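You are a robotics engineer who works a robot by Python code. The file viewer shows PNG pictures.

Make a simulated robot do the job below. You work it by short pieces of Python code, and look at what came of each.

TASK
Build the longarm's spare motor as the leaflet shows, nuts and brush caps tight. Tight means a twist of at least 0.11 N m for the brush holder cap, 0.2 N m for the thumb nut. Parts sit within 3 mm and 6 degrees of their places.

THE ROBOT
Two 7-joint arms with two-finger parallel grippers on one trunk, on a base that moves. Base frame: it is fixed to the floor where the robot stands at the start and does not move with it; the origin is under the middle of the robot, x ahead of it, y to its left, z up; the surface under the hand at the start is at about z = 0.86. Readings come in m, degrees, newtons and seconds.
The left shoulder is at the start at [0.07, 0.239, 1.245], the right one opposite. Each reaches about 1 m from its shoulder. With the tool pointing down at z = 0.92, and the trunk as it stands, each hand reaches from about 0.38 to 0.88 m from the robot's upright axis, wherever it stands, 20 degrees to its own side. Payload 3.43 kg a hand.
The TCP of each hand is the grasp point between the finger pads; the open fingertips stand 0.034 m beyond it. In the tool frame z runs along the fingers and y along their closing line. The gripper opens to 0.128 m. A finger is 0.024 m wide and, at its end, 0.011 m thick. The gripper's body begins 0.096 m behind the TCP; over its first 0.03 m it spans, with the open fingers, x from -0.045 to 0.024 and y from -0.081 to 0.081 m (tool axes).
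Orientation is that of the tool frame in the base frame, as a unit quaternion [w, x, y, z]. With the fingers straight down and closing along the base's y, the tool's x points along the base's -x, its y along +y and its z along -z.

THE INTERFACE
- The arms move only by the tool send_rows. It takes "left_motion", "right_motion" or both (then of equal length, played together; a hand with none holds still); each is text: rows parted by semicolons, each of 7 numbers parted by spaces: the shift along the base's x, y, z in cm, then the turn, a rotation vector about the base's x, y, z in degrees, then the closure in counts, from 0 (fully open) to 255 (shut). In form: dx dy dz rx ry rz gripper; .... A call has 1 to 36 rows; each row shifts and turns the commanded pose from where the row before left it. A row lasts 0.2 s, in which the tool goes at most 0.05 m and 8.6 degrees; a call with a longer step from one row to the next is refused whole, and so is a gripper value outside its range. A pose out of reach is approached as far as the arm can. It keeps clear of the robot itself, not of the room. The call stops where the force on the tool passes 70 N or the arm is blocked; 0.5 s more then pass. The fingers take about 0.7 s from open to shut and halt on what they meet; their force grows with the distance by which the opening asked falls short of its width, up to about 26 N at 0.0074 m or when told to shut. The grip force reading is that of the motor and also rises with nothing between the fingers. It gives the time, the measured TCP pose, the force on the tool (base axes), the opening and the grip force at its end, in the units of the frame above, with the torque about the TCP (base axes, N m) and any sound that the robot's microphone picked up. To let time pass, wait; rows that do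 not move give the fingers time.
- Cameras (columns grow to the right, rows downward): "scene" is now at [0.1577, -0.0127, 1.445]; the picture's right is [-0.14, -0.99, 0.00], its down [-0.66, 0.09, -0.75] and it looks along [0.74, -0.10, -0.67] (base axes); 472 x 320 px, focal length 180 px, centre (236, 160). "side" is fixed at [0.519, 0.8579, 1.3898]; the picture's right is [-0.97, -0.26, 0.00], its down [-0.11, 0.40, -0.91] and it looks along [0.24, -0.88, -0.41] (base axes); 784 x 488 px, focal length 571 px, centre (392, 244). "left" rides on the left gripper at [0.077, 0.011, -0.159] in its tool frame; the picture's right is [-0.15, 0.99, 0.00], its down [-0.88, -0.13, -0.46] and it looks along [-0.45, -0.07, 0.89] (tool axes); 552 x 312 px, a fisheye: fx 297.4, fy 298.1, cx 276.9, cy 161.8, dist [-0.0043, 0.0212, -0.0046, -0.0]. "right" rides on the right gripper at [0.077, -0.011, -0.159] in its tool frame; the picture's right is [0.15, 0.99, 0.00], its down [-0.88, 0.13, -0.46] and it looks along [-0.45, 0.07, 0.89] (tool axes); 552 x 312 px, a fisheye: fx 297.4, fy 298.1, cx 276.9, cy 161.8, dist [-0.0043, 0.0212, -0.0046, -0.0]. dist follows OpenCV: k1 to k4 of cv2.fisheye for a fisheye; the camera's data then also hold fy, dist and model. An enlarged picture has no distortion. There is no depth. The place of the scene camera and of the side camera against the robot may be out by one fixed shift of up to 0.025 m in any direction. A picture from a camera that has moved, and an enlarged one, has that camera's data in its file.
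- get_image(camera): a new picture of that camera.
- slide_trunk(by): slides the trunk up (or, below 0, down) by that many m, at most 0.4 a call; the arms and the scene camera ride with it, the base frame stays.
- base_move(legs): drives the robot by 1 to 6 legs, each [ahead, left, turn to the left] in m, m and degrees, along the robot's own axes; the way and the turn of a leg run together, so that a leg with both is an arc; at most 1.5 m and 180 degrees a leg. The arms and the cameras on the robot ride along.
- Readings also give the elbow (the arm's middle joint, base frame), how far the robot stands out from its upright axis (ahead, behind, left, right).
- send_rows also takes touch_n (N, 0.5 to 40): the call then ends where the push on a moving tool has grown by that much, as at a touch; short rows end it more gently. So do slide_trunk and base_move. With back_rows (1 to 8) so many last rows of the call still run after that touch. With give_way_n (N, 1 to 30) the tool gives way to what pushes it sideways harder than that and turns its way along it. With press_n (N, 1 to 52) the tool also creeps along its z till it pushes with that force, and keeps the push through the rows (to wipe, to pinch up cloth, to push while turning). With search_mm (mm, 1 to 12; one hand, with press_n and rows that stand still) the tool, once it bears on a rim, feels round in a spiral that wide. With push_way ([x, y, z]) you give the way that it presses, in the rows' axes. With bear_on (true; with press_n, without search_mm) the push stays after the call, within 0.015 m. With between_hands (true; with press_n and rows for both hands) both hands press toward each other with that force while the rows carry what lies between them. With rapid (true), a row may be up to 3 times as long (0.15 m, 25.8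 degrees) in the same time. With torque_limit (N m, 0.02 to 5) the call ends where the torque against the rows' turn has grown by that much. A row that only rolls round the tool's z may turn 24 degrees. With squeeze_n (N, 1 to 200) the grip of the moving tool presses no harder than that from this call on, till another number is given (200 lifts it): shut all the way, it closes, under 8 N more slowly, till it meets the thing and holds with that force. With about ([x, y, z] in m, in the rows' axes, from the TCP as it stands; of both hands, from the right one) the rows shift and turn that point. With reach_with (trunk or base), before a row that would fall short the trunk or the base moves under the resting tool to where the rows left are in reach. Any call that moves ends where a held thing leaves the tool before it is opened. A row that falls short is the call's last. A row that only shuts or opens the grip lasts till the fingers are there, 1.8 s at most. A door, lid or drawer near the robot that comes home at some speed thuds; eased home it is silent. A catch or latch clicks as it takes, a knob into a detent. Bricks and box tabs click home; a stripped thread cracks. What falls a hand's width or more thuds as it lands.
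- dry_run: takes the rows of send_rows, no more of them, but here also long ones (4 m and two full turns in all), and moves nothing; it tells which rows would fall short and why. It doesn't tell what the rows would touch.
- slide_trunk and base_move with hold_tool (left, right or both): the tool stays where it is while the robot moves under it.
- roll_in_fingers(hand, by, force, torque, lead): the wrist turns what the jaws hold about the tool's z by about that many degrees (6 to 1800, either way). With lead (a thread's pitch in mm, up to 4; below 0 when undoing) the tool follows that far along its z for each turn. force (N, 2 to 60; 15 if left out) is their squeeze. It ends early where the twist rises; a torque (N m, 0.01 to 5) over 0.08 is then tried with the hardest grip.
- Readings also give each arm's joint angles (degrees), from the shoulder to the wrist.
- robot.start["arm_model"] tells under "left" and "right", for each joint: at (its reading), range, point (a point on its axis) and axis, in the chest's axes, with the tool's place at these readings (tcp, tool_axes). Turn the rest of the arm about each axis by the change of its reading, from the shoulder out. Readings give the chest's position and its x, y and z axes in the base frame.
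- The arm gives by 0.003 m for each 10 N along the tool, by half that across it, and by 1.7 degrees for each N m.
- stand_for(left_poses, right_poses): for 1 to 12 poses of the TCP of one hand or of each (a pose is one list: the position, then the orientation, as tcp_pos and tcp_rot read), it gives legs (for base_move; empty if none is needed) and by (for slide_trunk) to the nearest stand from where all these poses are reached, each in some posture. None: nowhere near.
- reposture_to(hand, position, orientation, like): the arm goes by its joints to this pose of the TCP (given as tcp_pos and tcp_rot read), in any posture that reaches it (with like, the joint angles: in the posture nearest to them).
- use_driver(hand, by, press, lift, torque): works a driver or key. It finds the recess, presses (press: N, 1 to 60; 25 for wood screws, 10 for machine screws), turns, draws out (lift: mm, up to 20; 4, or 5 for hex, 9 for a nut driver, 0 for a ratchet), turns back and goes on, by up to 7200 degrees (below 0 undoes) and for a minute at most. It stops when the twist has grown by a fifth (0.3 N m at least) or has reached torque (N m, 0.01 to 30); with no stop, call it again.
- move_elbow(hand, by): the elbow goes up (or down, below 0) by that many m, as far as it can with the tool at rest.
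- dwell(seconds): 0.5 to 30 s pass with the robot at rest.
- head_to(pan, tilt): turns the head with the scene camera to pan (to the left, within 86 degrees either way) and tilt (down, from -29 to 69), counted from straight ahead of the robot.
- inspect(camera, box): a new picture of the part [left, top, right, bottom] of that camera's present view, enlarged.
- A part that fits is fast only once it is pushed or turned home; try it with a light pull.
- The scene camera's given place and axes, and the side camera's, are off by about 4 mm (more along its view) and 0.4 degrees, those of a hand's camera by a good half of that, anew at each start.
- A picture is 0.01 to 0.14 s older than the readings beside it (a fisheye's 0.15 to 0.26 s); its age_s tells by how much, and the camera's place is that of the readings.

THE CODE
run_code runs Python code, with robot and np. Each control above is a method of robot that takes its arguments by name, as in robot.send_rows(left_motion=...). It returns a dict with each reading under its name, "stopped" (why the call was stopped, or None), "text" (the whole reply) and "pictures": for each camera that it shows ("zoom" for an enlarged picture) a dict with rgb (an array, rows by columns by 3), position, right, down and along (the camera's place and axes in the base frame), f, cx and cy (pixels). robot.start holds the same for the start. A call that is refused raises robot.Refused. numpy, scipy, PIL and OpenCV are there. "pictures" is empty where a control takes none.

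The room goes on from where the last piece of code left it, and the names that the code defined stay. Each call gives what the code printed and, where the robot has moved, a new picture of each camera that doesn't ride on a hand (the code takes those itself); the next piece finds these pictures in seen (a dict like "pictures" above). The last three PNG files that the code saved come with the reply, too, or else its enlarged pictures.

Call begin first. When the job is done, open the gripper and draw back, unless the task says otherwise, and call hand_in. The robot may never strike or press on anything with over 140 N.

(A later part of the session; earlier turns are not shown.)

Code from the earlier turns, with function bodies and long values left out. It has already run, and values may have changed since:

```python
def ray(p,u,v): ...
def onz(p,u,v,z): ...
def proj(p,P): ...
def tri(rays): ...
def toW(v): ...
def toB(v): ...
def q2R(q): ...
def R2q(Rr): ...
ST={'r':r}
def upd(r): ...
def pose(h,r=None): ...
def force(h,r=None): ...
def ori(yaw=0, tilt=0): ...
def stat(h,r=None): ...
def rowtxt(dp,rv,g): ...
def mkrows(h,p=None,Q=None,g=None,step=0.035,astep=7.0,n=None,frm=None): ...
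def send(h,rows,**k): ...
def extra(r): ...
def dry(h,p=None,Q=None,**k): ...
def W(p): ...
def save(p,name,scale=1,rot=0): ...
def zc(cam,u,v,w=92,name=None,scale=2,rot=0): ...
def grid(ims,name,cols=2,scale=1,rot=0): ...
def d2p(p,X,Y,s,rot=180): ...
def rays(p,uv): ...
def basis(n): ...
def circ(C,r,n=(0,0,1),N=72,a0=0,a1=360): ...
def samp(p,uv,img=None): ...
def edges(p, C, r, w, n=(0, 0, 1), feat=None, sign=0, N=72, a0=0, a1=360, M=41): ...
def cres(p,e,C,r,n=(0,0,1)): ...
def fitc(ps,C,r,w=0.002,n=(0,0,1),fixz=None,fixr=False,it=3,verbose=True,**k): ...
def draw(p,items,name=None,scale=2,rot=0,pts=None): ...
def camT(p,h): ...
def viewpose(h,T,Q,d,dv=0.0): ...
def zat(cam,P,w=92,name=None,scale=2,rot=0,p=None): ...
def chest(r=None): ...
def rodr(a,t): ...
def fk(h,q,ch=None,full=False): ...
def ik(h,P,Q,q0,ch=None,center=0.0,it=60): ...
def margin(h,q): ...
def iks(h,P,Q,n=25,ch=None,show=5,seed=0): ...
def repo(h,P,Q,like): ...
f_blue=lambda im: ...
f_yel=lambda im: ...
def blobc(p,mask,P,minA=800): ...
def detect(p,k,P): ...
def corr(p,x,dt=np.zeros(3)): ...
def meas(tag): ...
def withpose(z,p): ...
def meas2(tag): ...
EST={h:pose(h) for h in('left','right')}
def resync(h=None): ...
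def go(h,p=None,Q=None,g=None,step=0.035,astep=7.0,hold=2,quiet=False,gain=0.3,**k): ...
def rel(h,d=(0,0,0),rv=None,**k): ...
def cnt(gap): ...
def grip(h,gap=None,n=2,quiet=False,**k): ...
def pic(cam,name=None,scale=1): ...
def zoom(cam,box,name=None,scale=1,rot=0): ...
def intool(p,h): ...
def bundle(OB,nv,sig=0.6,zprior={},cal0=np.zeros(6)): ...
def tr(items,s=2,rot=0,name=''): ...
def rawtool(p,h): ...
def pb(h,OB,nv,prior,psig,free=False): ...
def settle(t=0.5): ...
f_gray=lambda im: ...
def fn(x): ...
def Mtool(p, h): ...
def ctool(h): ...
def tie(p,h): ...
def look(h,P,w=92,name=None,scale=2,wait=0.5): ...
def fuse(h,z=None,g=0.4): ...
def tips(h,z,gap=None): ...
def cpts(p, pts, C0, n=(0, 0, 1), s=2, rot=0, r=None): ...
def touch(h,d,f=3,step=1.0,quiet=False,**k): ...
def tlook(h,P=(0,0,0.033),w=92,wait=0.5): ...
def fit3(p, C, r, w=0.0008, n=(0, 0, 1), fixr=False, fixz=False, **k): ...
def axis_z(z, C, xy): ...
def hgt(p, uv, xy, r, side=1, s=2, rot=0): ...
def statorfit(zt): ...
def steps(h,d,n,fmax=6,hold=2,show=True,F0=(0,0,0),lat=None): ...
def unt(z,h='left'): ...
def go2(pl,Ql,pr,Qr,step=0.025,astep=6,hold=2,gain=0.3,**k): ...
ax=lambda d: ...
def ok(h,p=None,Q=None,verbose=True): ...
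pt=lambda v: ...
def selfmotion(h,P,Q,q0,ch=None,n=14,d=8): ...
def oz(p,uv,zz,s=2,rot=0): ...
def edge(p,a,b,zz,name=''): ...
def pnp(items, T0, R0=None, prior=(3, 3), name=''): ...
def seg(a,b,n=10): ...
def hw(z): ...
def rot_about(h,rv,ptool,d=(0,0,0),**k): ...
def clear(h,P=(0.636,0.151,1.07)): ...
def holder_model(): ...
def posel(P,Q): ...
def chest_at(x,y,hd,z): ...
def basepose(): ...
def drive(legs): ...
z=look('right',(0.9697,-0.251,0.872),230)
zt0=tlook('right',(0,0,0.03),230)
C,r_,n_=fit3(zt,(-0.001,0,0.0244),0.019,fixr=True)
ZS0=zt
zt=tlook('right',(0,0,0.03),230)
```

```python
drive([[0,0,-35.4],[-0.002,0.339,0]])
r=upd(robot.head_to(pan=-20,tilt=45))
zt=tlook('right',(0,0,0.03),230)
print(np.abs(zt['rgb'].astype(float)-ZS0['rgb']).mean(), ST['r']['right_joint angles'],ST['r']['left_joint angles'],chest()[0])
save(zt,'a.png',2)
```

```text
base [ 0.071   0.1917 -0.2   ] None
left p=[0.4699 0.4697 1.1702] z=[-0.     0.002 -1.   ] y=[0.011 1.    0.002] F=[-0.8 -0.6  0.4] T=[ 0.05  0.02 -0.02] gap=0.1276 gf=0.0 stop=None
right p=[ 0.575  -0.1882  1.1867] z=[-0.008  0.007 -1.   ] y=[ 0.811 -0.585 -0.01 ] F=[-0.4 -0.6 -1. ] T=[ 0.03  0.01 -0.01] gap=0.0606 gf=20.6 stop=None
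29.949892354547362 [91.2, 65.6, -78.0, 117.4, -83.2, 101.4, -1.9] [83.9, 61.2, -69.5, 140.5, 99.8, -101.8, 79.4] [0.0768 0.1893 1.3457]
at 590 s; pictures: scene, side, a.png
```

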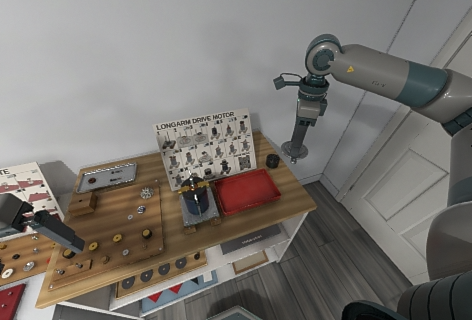

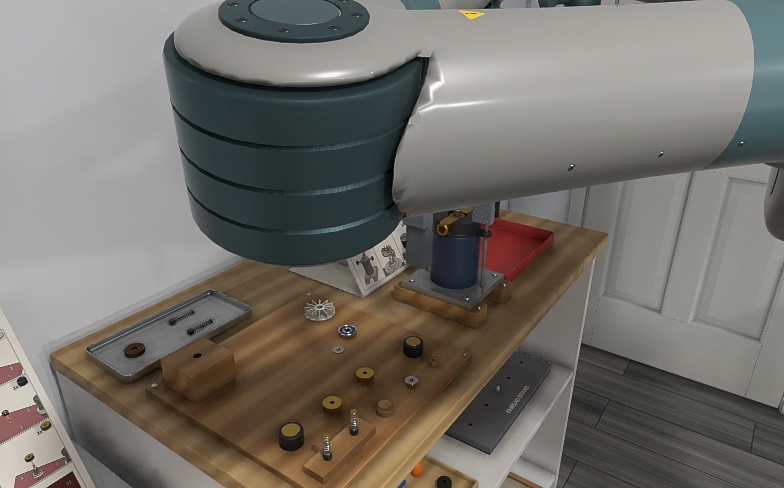

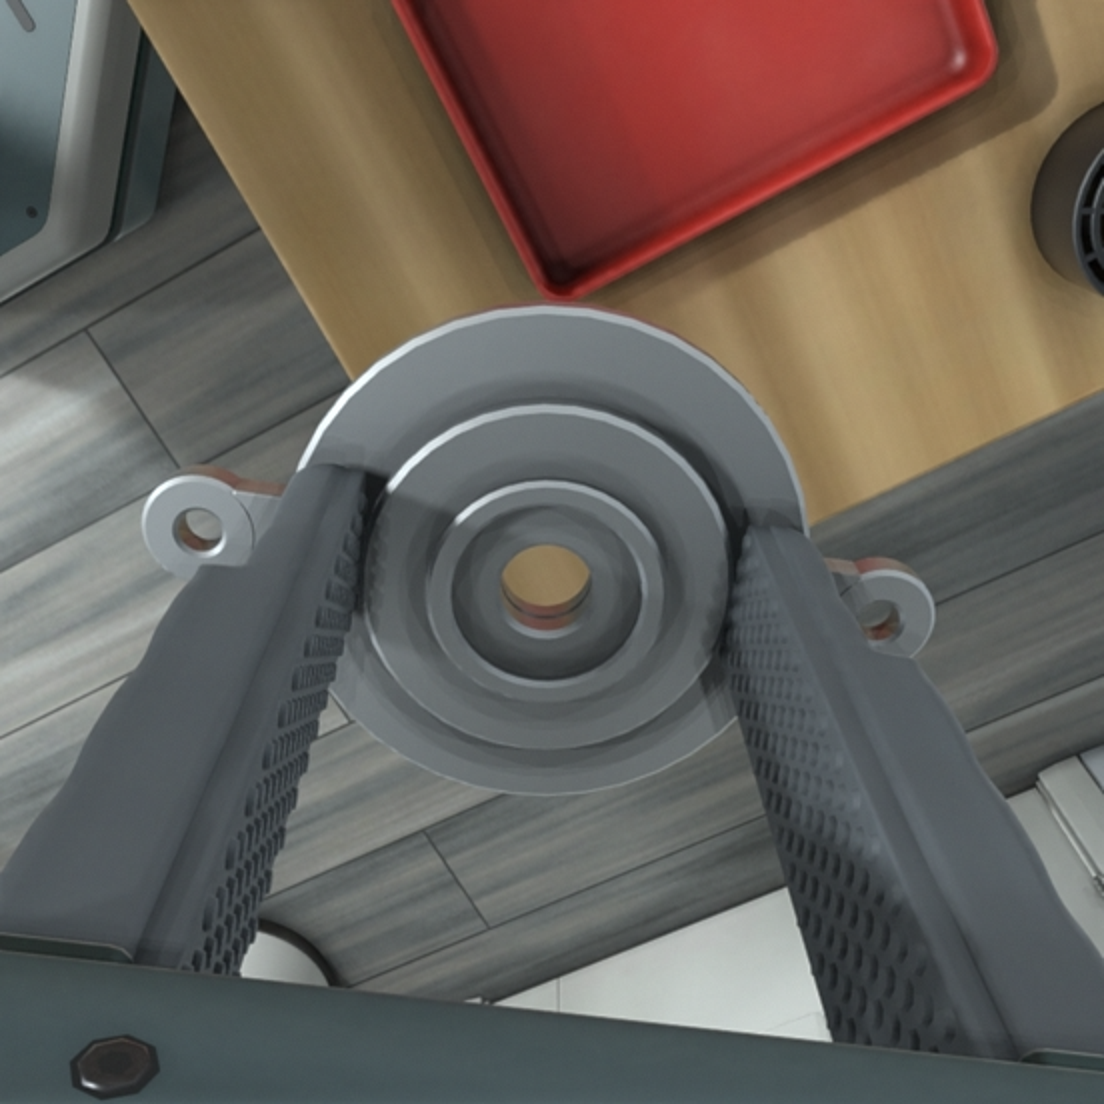

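```python
for P,Q in (((0.62,-0.02,1.17),ori(270)),((0.636,0.07,1.135),ori(270))):
    if not ok('right',P,Q): break
    r=go('right',P,Q,step=0.02,astep=6)
print(ST['r']['right_joint angles'])
zA=look('right',(0.636,0.151,1.04),200)
RODS=[np.array([0.579,0.151,1.0522]),np.array([0.693,0.151,1.0522])]
draw(zA,[circ(RODS[0],0.003,N=16),circ(RODS[1],0.003,N=16),circ((0.636,0.151,1.070),0.005,N=24)],'a.png');
print(ok('left',(0.60,0.40,1.12),ori(-90,30)))
```

```text
>> right joints allow a turn about the tool's z of: [190.0, -150.0]
right p=[ 0.6224 -0.0179  1.1701] z=[ 0.006 -0.002 -1.   ] y=[ 1.    -0.004  0.006] F=[ 0.2  0.  -1.6] T=[-0.01 -0.    0.03] gap=0.0606 gf=20.8 stop=None
     err [2.4 2.1 0.1] [-0.1  -0.35 -0.2 ]
  >> right joints allow a turn about the tool's z of: [180.0, -150.0]
right p=[0.6365 0.0721 1.1353] z=[ 0.007 -0.005 -1.   ] y=[ 1.    -0.004  0.007] F=[ 0.3  0.1 -1.6] T=[-0.01 -0.    0.02] gap=0.0606 gf=20.8 stop=None
     err [0.5 2.1 0.3] [-0.26 -0.38 -0.2 ]
[85.7, 31.3, -80.7, 108.6, -91.8, 97.9, -13.2]
True
at 595 s; pictures: scene, side, a.png
```

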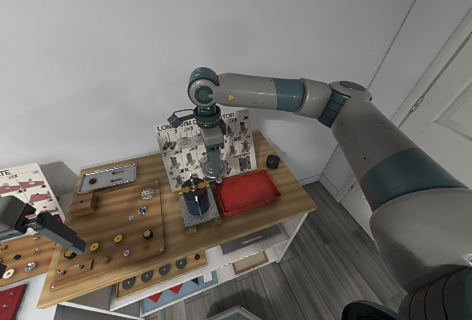

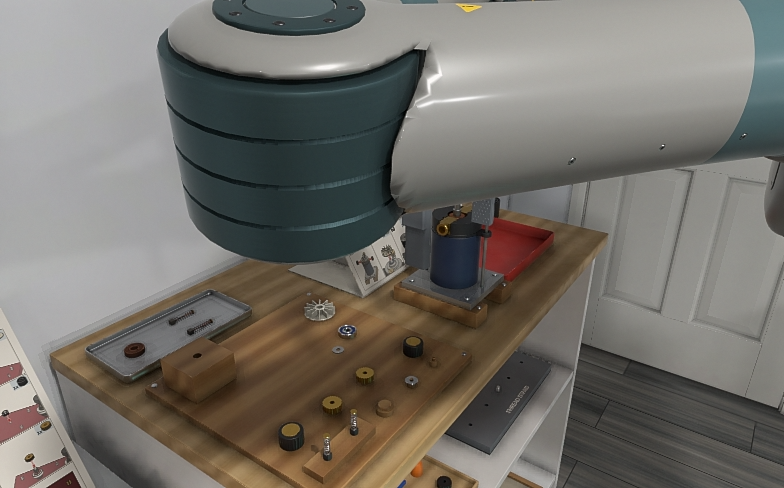

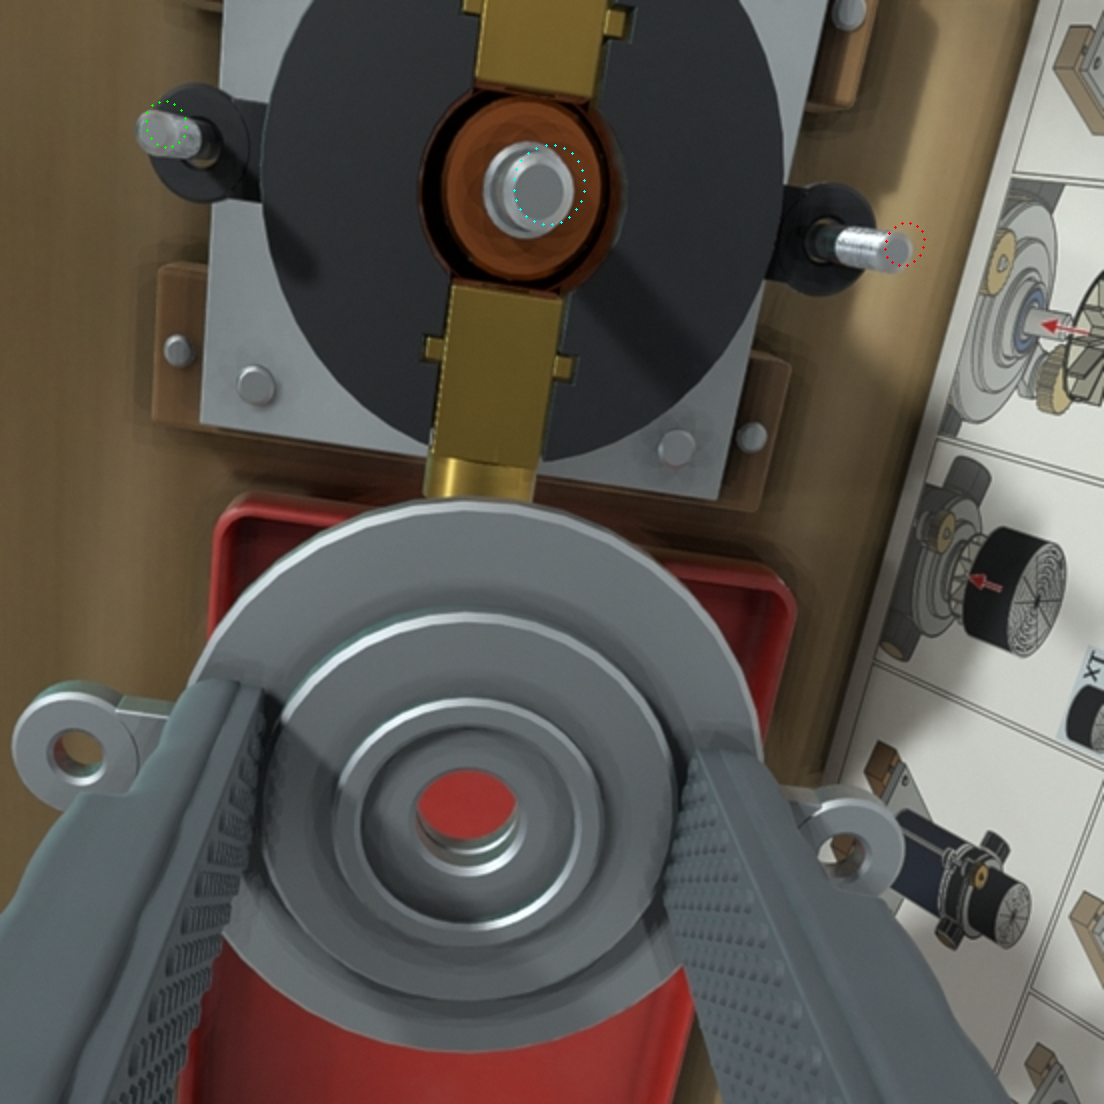

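```python
for uv,zz in (((155,131),1.0522),((898,251),1.0522),((539,192),1.070)): print(oz(zA,uv,zz))
t1=tlook('right',(-0.001,-0.057,0.0335),60,wait=0);t2=tlook('right',(-0.001,0.057,0.0335),60,wait=0)
C1,r1,_=fitc(t1,(-0.001,-0.057,0.0335),0.0098,0.0012,a0=150,a1=400)
C2,r2,_=fitc(t2,(-0.001,0.057,0.0335),0.0098,0.0012,a0=-30,a1=150)
grid([draw(t1,[circ(C1,r1,N=36),circ(C1,0.0035,N=24)],scale=1.5),draw(t2,[circ(C2,r2,N=36),circ(C2,0.0035,N=24)],scale=1.5)],'a.png')
for P,Q in (((0.56,0.43,1.15),ori(-60,10)),((0.62,0.39,1.11),ori(-90,40)),((0.636,0.335,1.08),ori(-90,62))):
    if not ok('left',P,Q): break
    r=go('left',P,Q,step=0.025,astep=6)
clear('left')
look('left',(0.636,0.151,1.06),200,'b.png');
```

```text
[0.5774 0.1499 1.0522]
[0.6922 0.15   1.0522]
[0.6347 0.15   1.07  ]
circle [-0.002  -0.057   0.0335] dia 18.91 mad 0.012 n 64
circle [-0.0016  0.0565  0.0335] dia 18.76 mad 0.013 n 53
  >> left joints allow a turn about the tool's z of: [180.0, -160.0]
left p=[0.5593 0.4328 1.1506] z=[ 0.089 -0.153 -0.984] y=[ 0.864  0.503 -0.   ] F=[ 0.2 -0.2  0.2] T=[-0.03  0.01  0.03] gap=0.1276 gf=0.1 stop=None
     err [-0.7  2.8  0.6] [-0.16 -0.08  0.18]
  >> left joints allow a turn about the tool's z of: [130.0, -220.0]
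left p=[0.6226 0.3911 1.1105] z=[-0.001 -0.641 -0.767] y=[ 1.     0.001 -0.002] F=[ 0.2  0.2 -0. ] T=[-0.01  0.01  0.  ] gap=0.1276 gf=0.2 stop=None
     err [2.6 1.1 0.5] [0.12 0.12 0.04]
  >> left joints allow a turn about the tool's z of: [120.0, -270.0]
left p=[0.6355 0.337  1.0795] z=[-0.003 -0.884 -0.467] y=[ 1.    -0.002 -0.002] F=[ 0.3 -0.2  0.1] T=[-0.01 -0.01  0.01] gap=0.1276 gf=0.1 stop=None
     err [-0.5  2.  -0.5] [-0.18  0.13 -0.14]
left q [47.6, 52.3, -54.1, 104.4, 117.1, -56.6, -60.8] elbow [0.367 0.751 1.171] link distances [0.609 0.411]
at 603 s; pictures: scene, side, a.png, b.png
```

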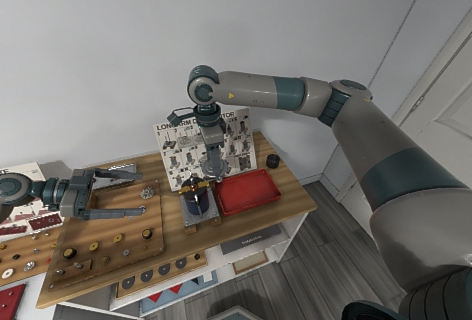

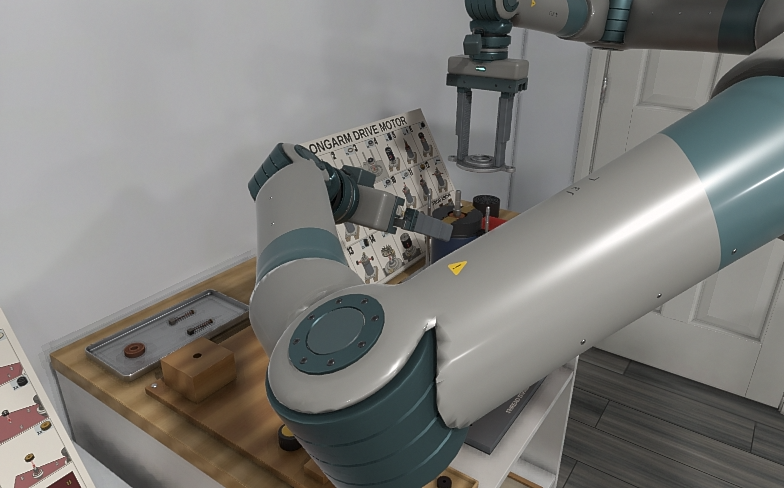

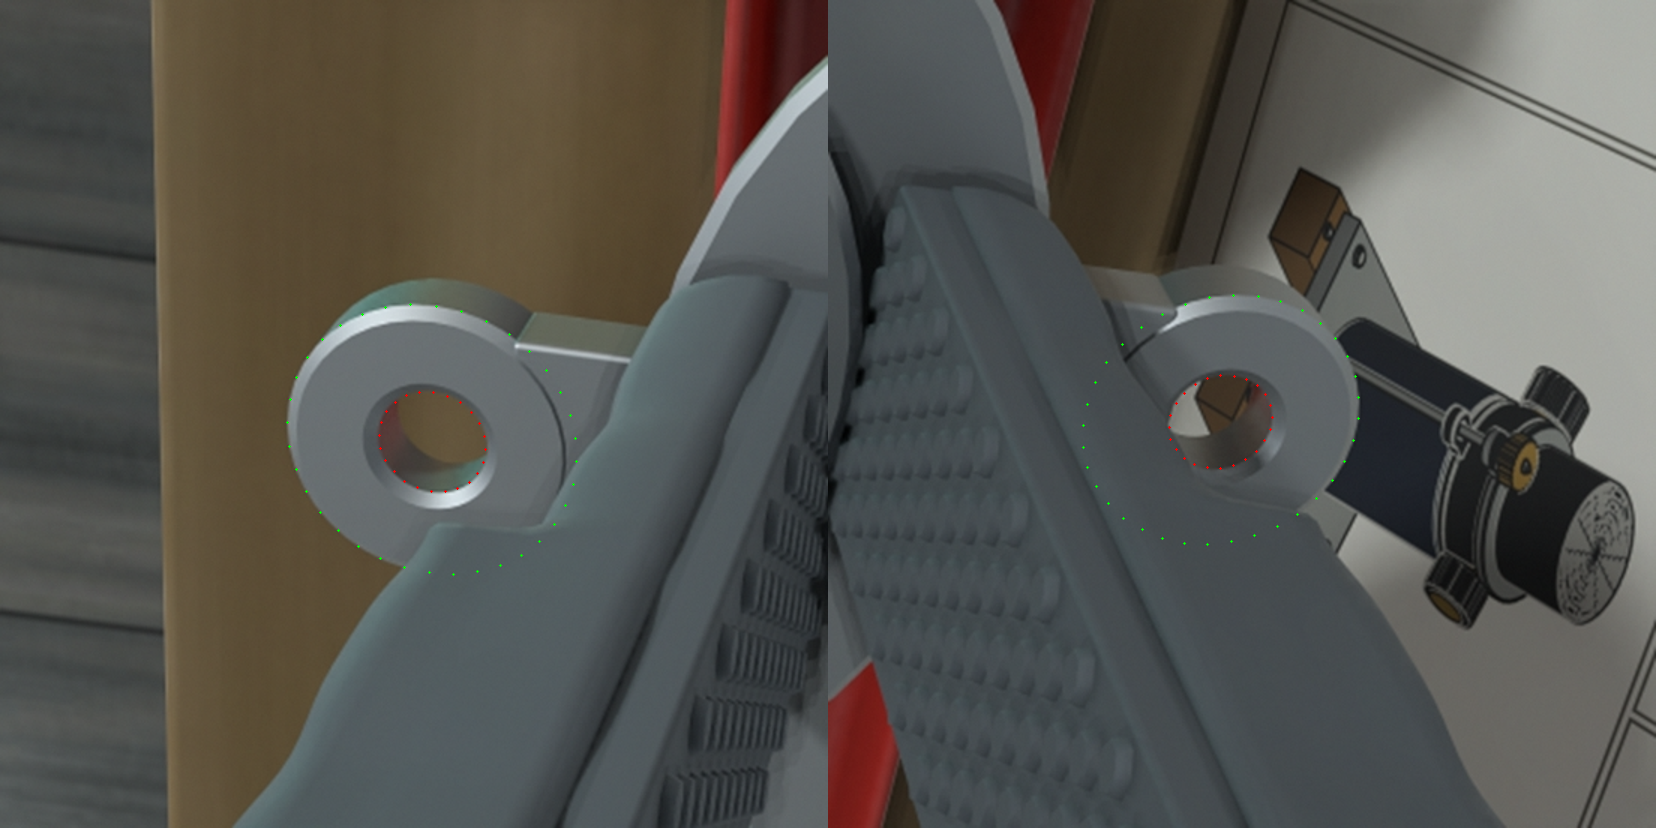

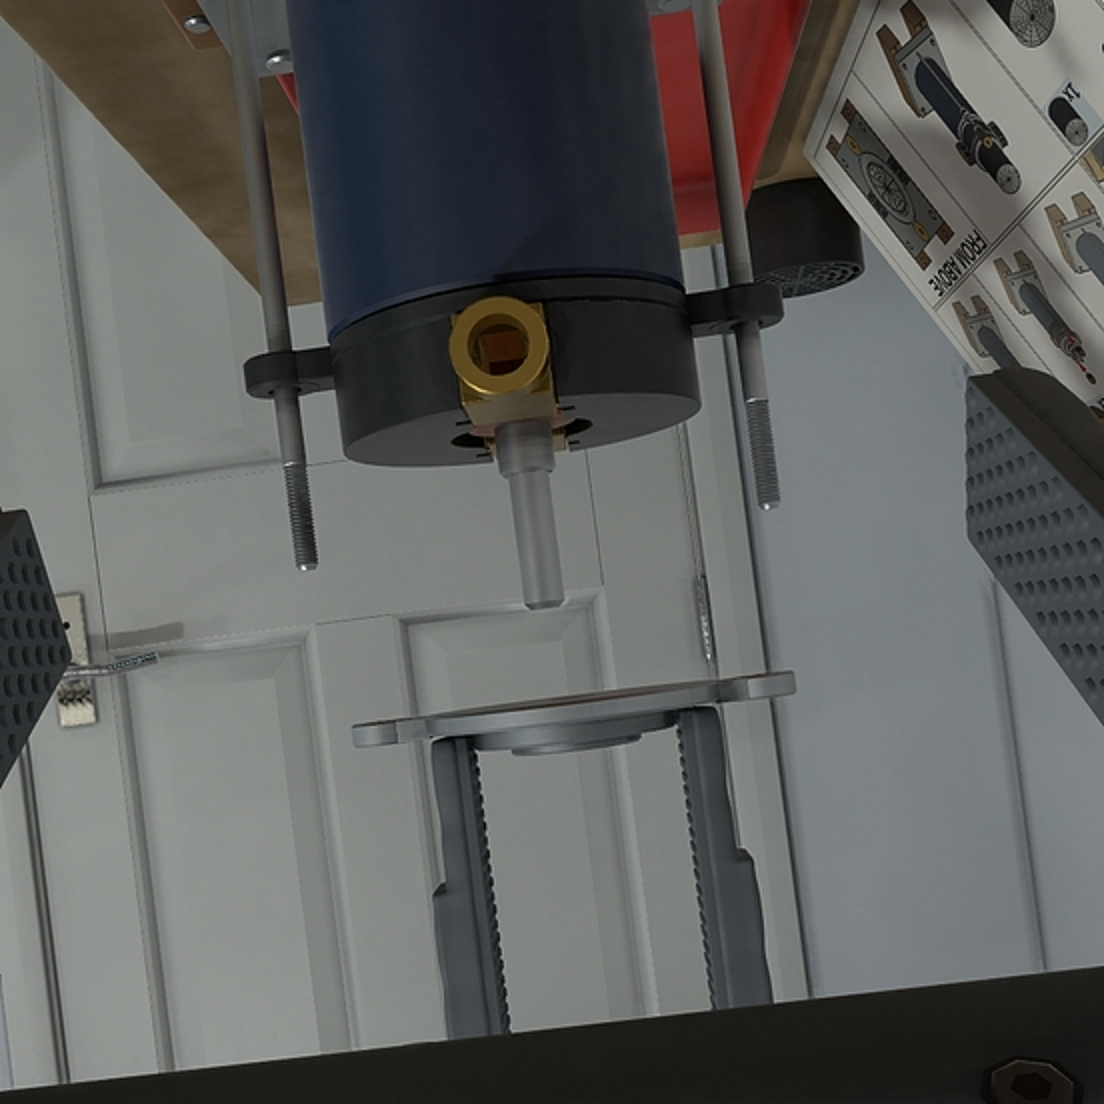

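```python
P=(0.6352,0.1525,1.13)
if ok('right',P,ori(270)): go('right',P,ori(270),step=0.015)
go('right',(0.6352,0.1525,1.114),ori(270),step=0.005)
zt=tlook('right',(0,0,0.04),200);save(zt,'a.png',2)
zl=look('left',(0.636,0.151,1.06),150,wait=0);save(zl,'b.png',2,180)
```

```text
>> right joints allow a turn about the tool's z of: [180.0, -160.0]
right p=[0.634  0.1546 1.1314] z=[ 0.007 -0.005 -1.   ] y=[ 1.    -0.004  0.007] F=[ 0.3  0.6 -1.5] T=[ 0.03  0.01 -0.02] gap=0.0606 gf=20.6 stop=None
     err [-1.2  2.1  1.4] [-0.26 -0.38 -0.2 ]
  >> right joints allow a turn about the tool's z of: [180.0, -160.0]
right p=[0.6356 0.1528 1.1146] z=[-0.004 -0.002 -1.   ] y=[ 1.     0.005 -0.004] F=[-0.1  0.3 -2. ] T=[ 0.   -0.01  0.02] gap=0.0606 gf=20.9 stop=None
     err [0.4 0.3 0.6] [-0.12  0.23  0.3 ]
at 607 s; pictures: scene, side, a.png, b.png
```

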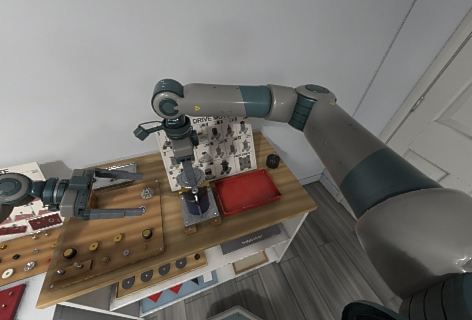

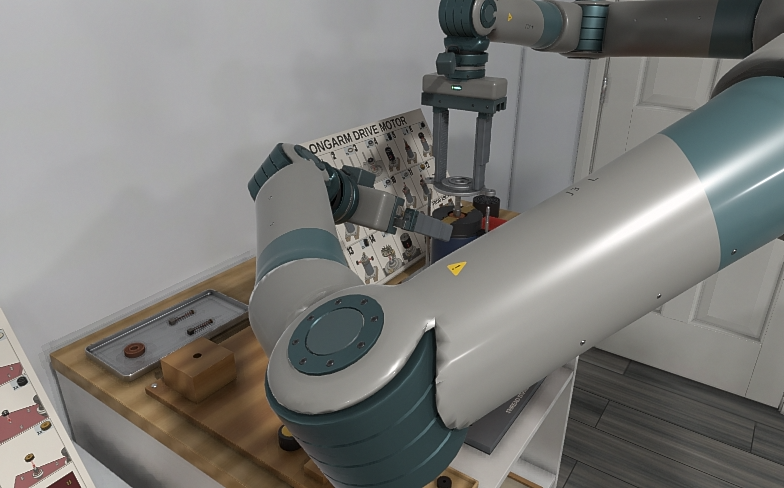

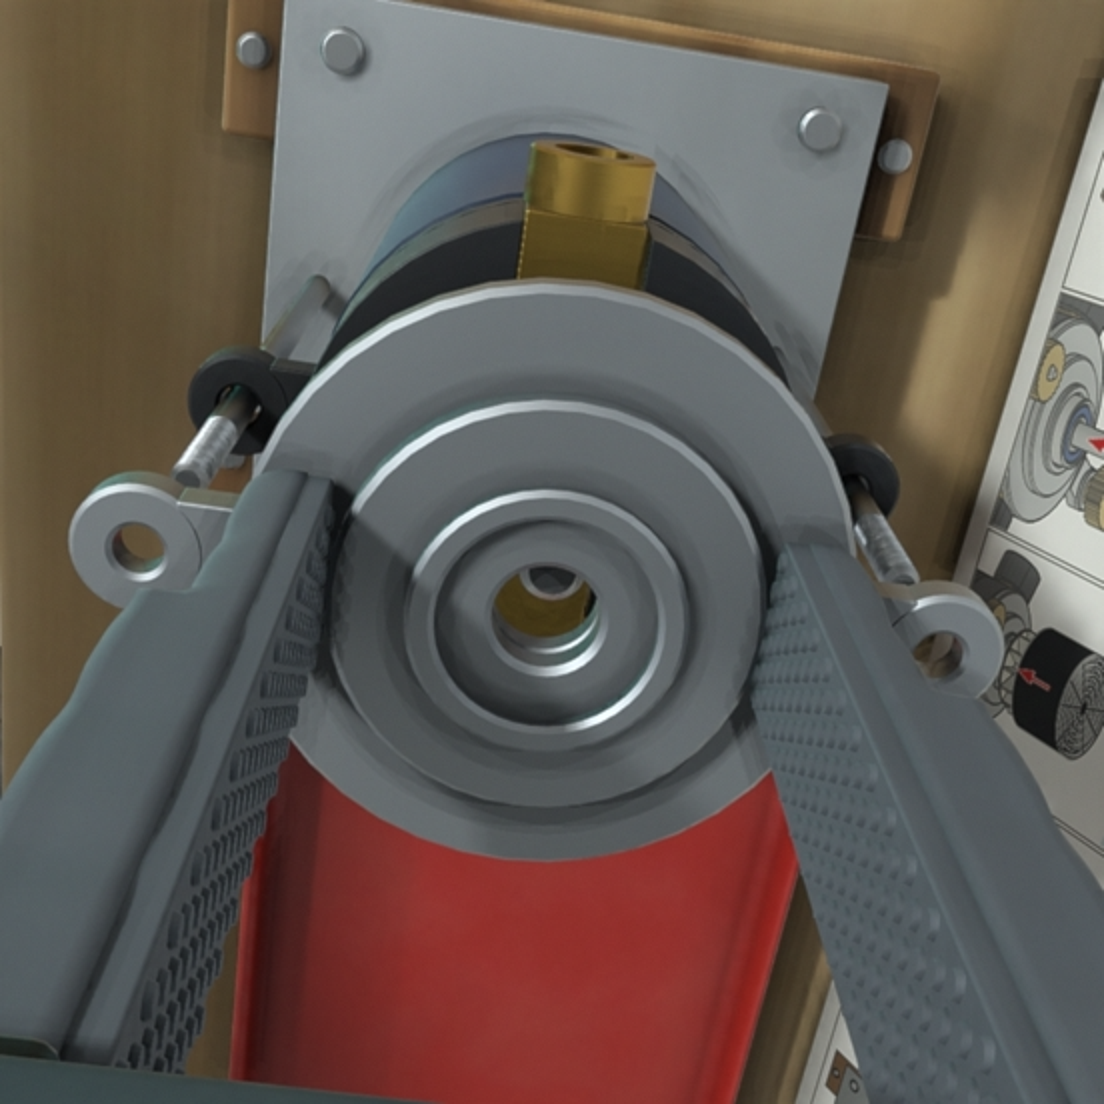

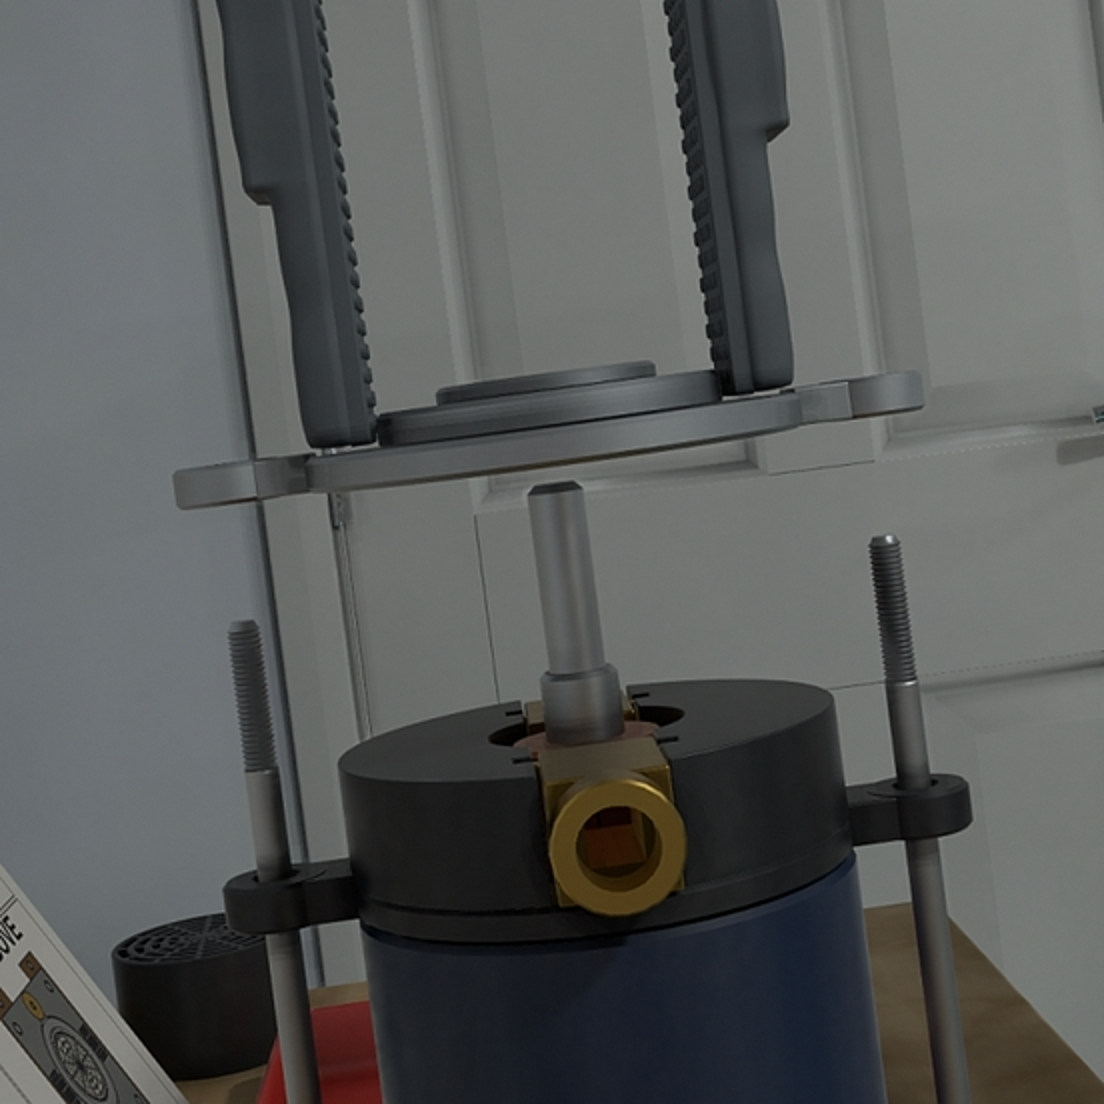

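```python
H=EST['right'][0][2];print(H)
print(oz(zt,(186,476),H-1.0522),oz(zt,(906,581),H-1.0522),oz(zt,(551,571),H-1.070))
def ony(p,uv,y,s=2,rot=0):
    o,d=ray(p,*d2p(p,*uv,s,rot));return o+d*(y-o[1])/d[1]
def onx(p,uv,x,s=2,rot=0):
    o,d=ray(p,*d2p(p,*uv,s,rot));return o+d*(x-o[0])/d[0]
for n,uv in (('far rod',(243,621)),('near rod',(883,536)),('shaft',(554,482)),('far ear outer bottom',(178,508)),('near ear outer bottom',(923,405)),('far ear outer top',(174,473))):
    print(n,ony(zl,uv,0.1505,2,180))
```

```text
1.11418
[-0.0006 -0.0564  0.062 ] [-0.0014  0.0583  0.062 ] [-0.001   0.0006  0.0442]
far rod [0.6927 0.1505 1.0535]
near rod [0.5794 0.1505 1.0536]
shaft [0.6361 0.1505 1.0706]
far ear outer bottom [0.7013 0.1505 1.0744]
near ear outer bottom [0.5694 0.1505 1.0758]
far ear outer top [0.7012 0.1505 1.0805]
at 607 s; pictures: none, as the robot has not moved
```

```python
rel('right',(0.9,0.8,0),rv=(0,0,-0.3),quiet=True,gain=0)
o=steps('right',(0,0,-3.2),6,fmax=2.5,F0=(0,0,-1.5))
def earlook():
    t1=tlook('right',(-0.001,-0.057,0.04),50);t2=tlook('right',(-0.001,0.057,0.04),50,wait=0)
    H=EST['right'][0][2]-1.0522
    ims=[draw(t,[circ((x,y,H),0.003,N=20),circ((x,y,H+0.012),0.003,N=20)],scale=1.5) for t,x,y in((t1,-0.0022,-0.0572),(t2,-0.0018,0.0568))]
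    grid(ims,'a.png');return t1,t2
t1,t2=earlook()
zl=look('left',(0.636,0.151,1.055),130,wait=0);save(zl,'b.png',2,180)
```

```text
0 cmd [ 636.2  153.4 1111. ] meas [ 636.1  154.3 1111.2] F [-0.2 -0.3 -1.8] T [-0.01 -0.   -0.02]  
1 cmd [ 636.2  153.4 1107.8] meas [ 635.9  153.6 1109.3] F [ 0.2  0.4 -1.6] T [-0.02  0.    0.01]  
2 cmd [ 636.2  153.4 1104.6] meas [ 635.3  154.  1105.6] F [-0.1 -0.1 -1.5] T [ 0.04 -0.01  0.01]  
3 cmd [ 636.2  153.4 1101.4] meas [ 637.2  154.5 1101.9] F [ 0.2  0.2 -1.8] T [-0.01  0.01  0.01]  
4 cmd [ 636.2  153.4 1098.2] meas [ 635.8  153.7 1098.7] F [ 0.3 -0.2 -1.4] T [ 0.01 -0.01 -0.01]  
5 cmd [ 636.2  153.4 1095. ] meas [ 637.5  154.7 1095.9] F [ 0.3 -0.2 -1.6] T [-0.01  0.04 -0.03]
at 613 s; pictures: scene, side, a.png, b.png
```

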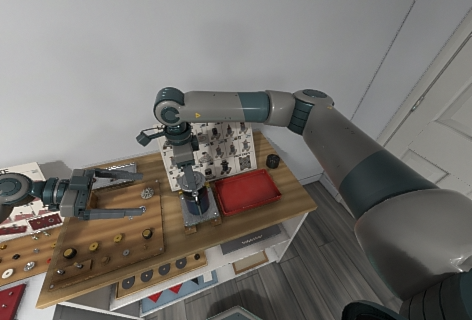

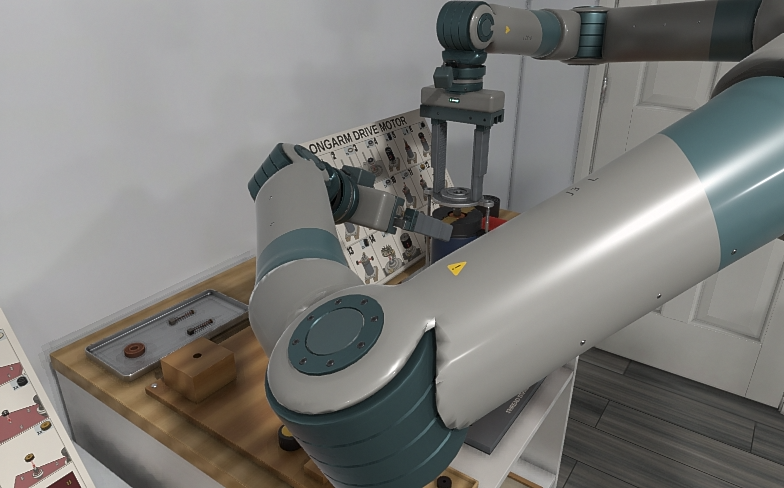

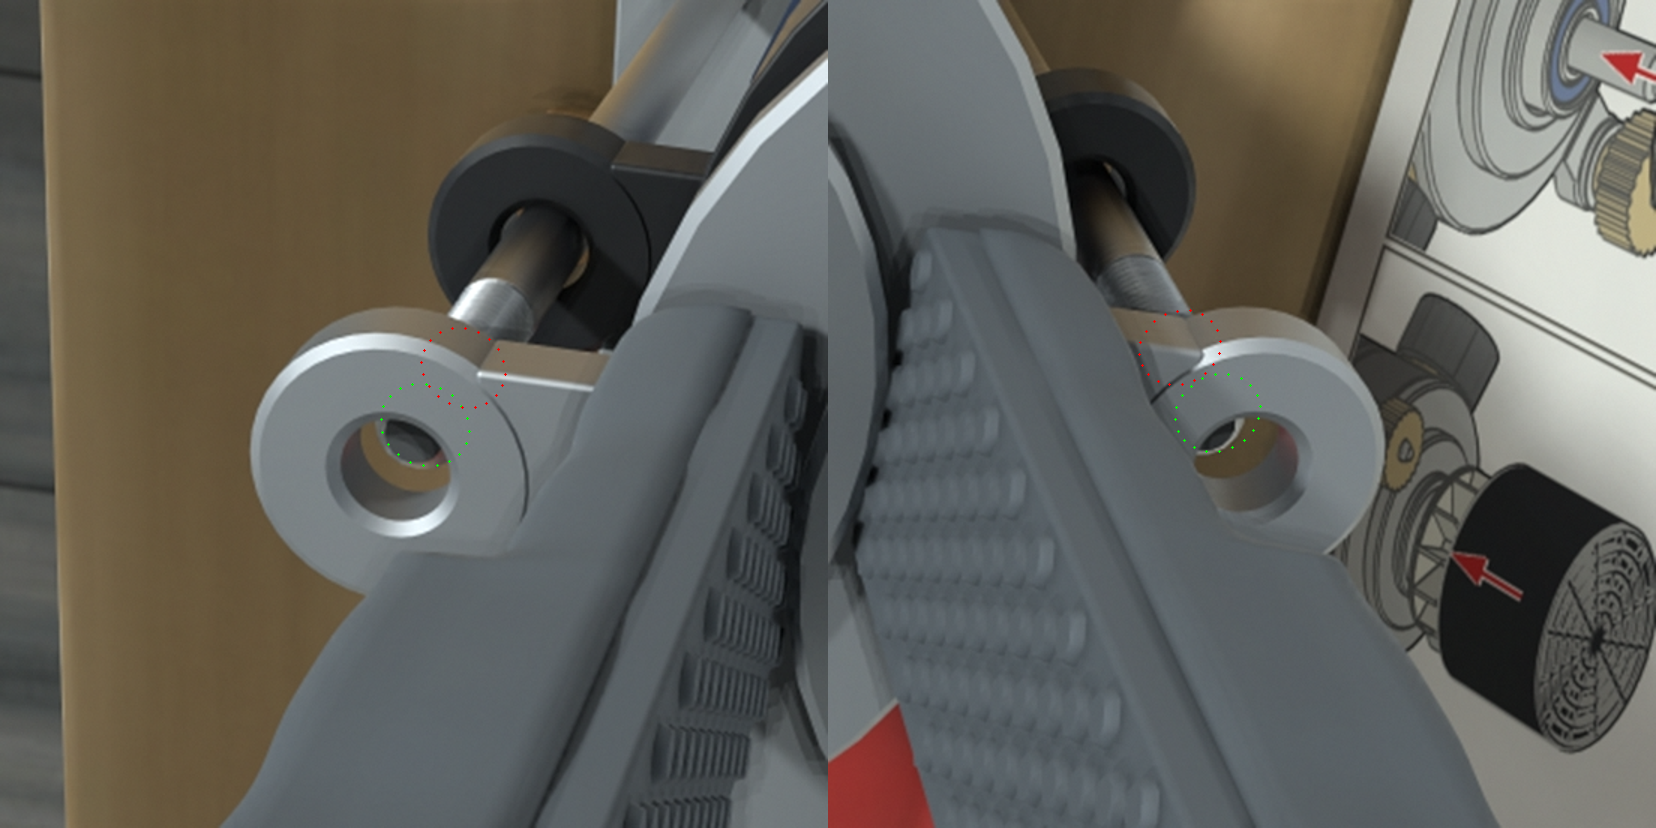

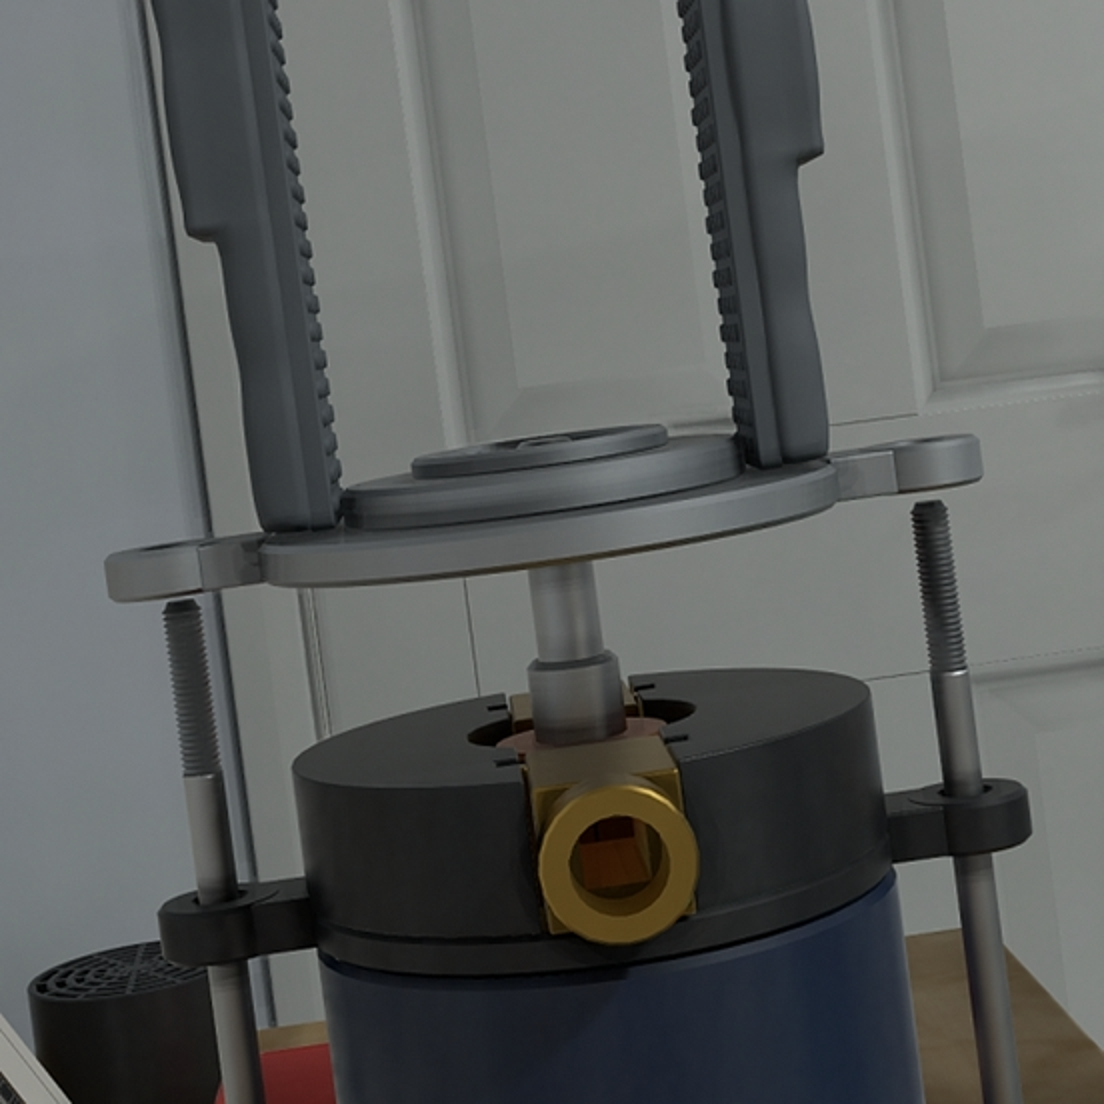

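```python
rel('right',(-0.4,-0.2,0),quiet=True,gain=0)
o=steps('right',(0,0,-1.5),6,fmax=3,F0=(0,0,-1.5),lat=3)
if len(o)==6 and o[-1][2][2]<1: o=steps('right',(0,0,-2.5),7,fmax=3,F0=(0,0,-1.5),lat=3)
zl=look('left',(0.636,0.151,1.04),130);save(zl,'b.png',2,180)
```

```text
0 cmd [ 635.8  153.2 1093.5] meas [ 636.5  154.7 1094.1] F [ 0.5 -0.1 -1.6] T [-0.01 -0.   -0.04]  
1 cmd [ 635.8  153.2 1092. ] meas [ 636.1  154.4 1093.6] F [ 0.3 -0.  -1.2] T [-0.02  0.05 -0.01]  
2 cmd [ 635.8  153.2 1090.5] meas [ 636.3  154.3 1092.7] F [-0.   0.  -1.5] T [-0.01 -0.    0.01]  
3 cmd [ 635.8  153.2 1089. ] meas [ 635.9  153.7 1089.8] F [ 0.3 -0.  -1.3] T [0.03 0.01 0.01]  
4 cmd [ 635.8  153.2 1087.5] meas [ 635.7  152.4 1088.6] F [ 0.4  0.3 -1.3] T [0.02 0.03 0.  ]  
5 cmd [ 635.8  153.2 1086. ] meas [ 636.5  155.3 1086.8] F [ 0.2  0.4 -1.8] T [ 0.01 -0.04  0.01]  
0 cmd [ 635.8  153.2 1083.5] meas [ 634.5  153.7 1084.8] F [ 0.  -0.4 -0.9] T [ 0.03  0.01 -0.01]  
1 cmd [ 635.8  153.2 1081. ] meas [ 635.9  154.6 1082.3] F [ 0.3 -0.2 -1. ] T [-0.01 -0.04  0.  ]  
2 cmd [ 635.8  153.2 1078.5] meas [ 636.3  153.9 1078.5] F [ 0.2  0.1 -1.4] T [ 0.01 -0.01  0.01]  
3 cmd [ 635.8  153.2 1076. ] meas [ 636.2  154.7 1076.6] F [ 0.  -0.  -1.6] T [ 0.   -0.04  0.03]  
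4 cmd [ 635.8  153.2 1073.5] meas [ 637.6  153.6 1072.7] F [-0.1 -0.4 -1.5] T [0.   0.02 0.03]  
5 cmd [ 635.8  153.2 1071. ] meas [ 636.7  153.8 1072.2] F [ 0.5 -1.2 -1.7] T [-0.06  0.01  0.07]  
6 cmd [ 635.8  153.2 1068.5] meas [ 636.3  154.1 1069. ] F [-0.2  0.1 -1.3] T [ 0.02  0.02 -0.01]
at 623 s; pictures: scene, side, b.png
```

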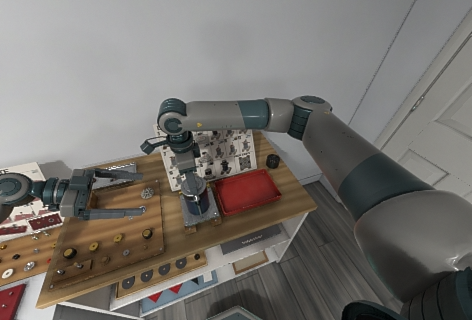

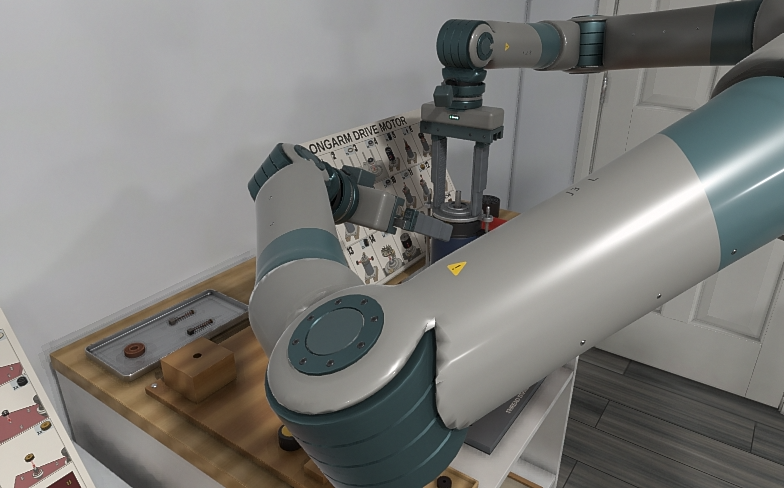

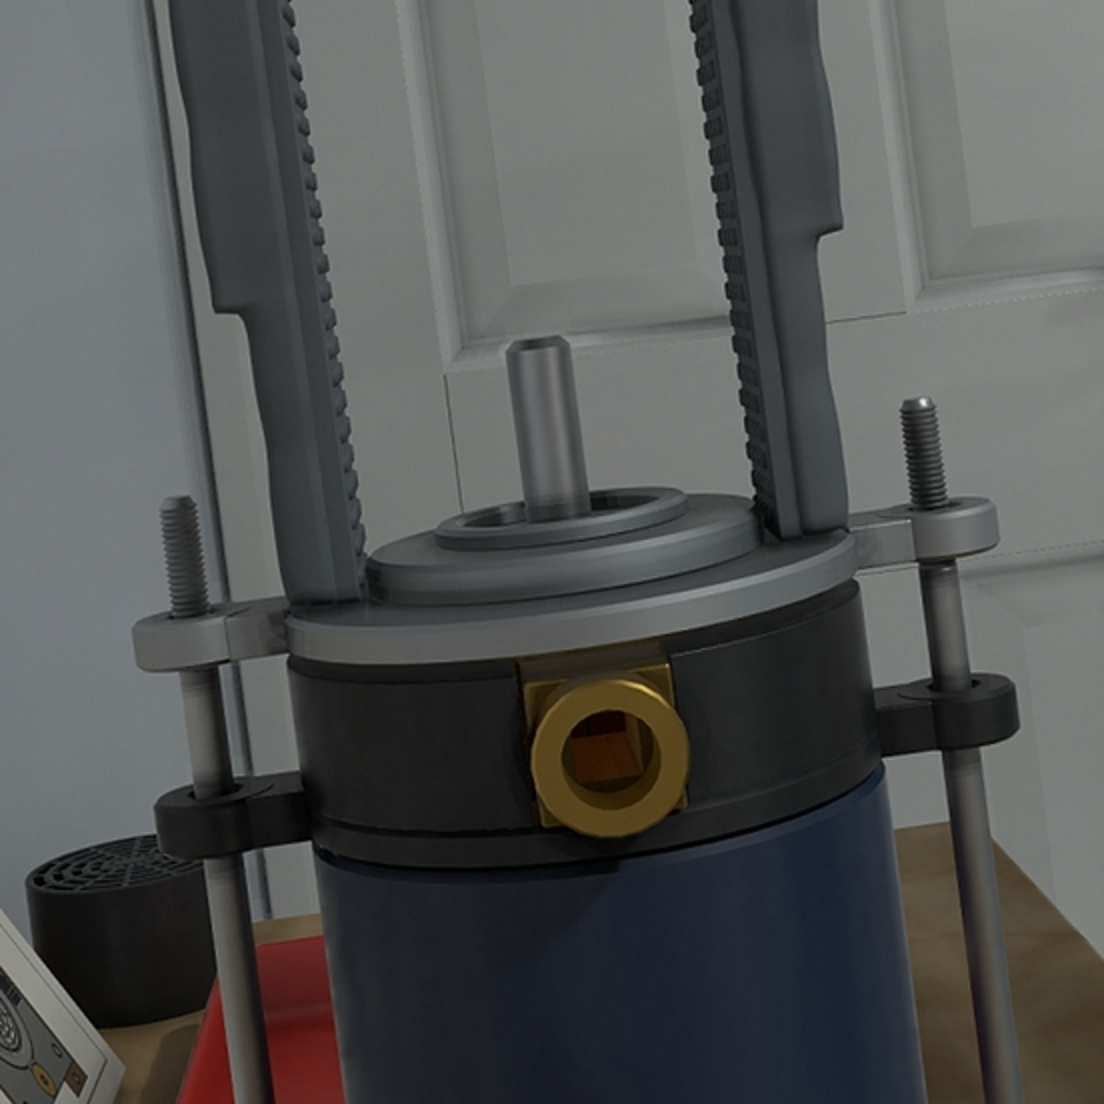

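```python
o=steps('right',(0,0,-0.9),8,fmax=9,F0=(0,0,-1.5),lat=4)
zl=look('left',(0.636,0.151,1.04),130);save(zl,'b.png',2,180)
zt=tlook('right',(0,0,0.03),200,wait=0);save(zt,'a.png',2)
```

```text
0 cmd [ 635.8  153.2 1067.6] meas [ 636.3  153.9 1069. ] F [ 0.1  0.  -1.2] T [-0.02 -0.02  0.  ]  
1 cmd [ 635.8  153.2 1066.7] meas [ 636.1  154.7 1067.4] F [ 0.  -0.7 -1.3] T [-0.02  0.02  0.03]  
2 cmd [ 635.8  153.2 1065.8] meas [ 636.1  154.2 1067. ] F [-0.4  0.1  0.6] T [-0.   -0.11  0.04]  
3 cmd [ 635.8  153.2 1064.9] meas [ 637.3  152.9 1067.6] F [-0.3 -0.5  3.1] T [-0.01 -0.18 -0.01]  
4 cmd [ 635.8  153.2 1064. ] meas [ 637.3  152.9 1067.6] F [-0.8 -0.8  4. ] T [-0.06 -0.17 -0.02]  
5 cmd [ 635.8  153.2 1063.1] meas [ 637.2  152.9 1067.5] F [-0.5  0.   6.6] T [ 0.   -0.16 -0.01]  
6 cmd [ 635.8  153.2 1062.2] meas [ 637.2  152.9 1067.5] F [0.1 0.4 8.4] T [ 0.   -0.16 -0.03]
at 629 s; pictures: scene, side, b.png, a.png
```

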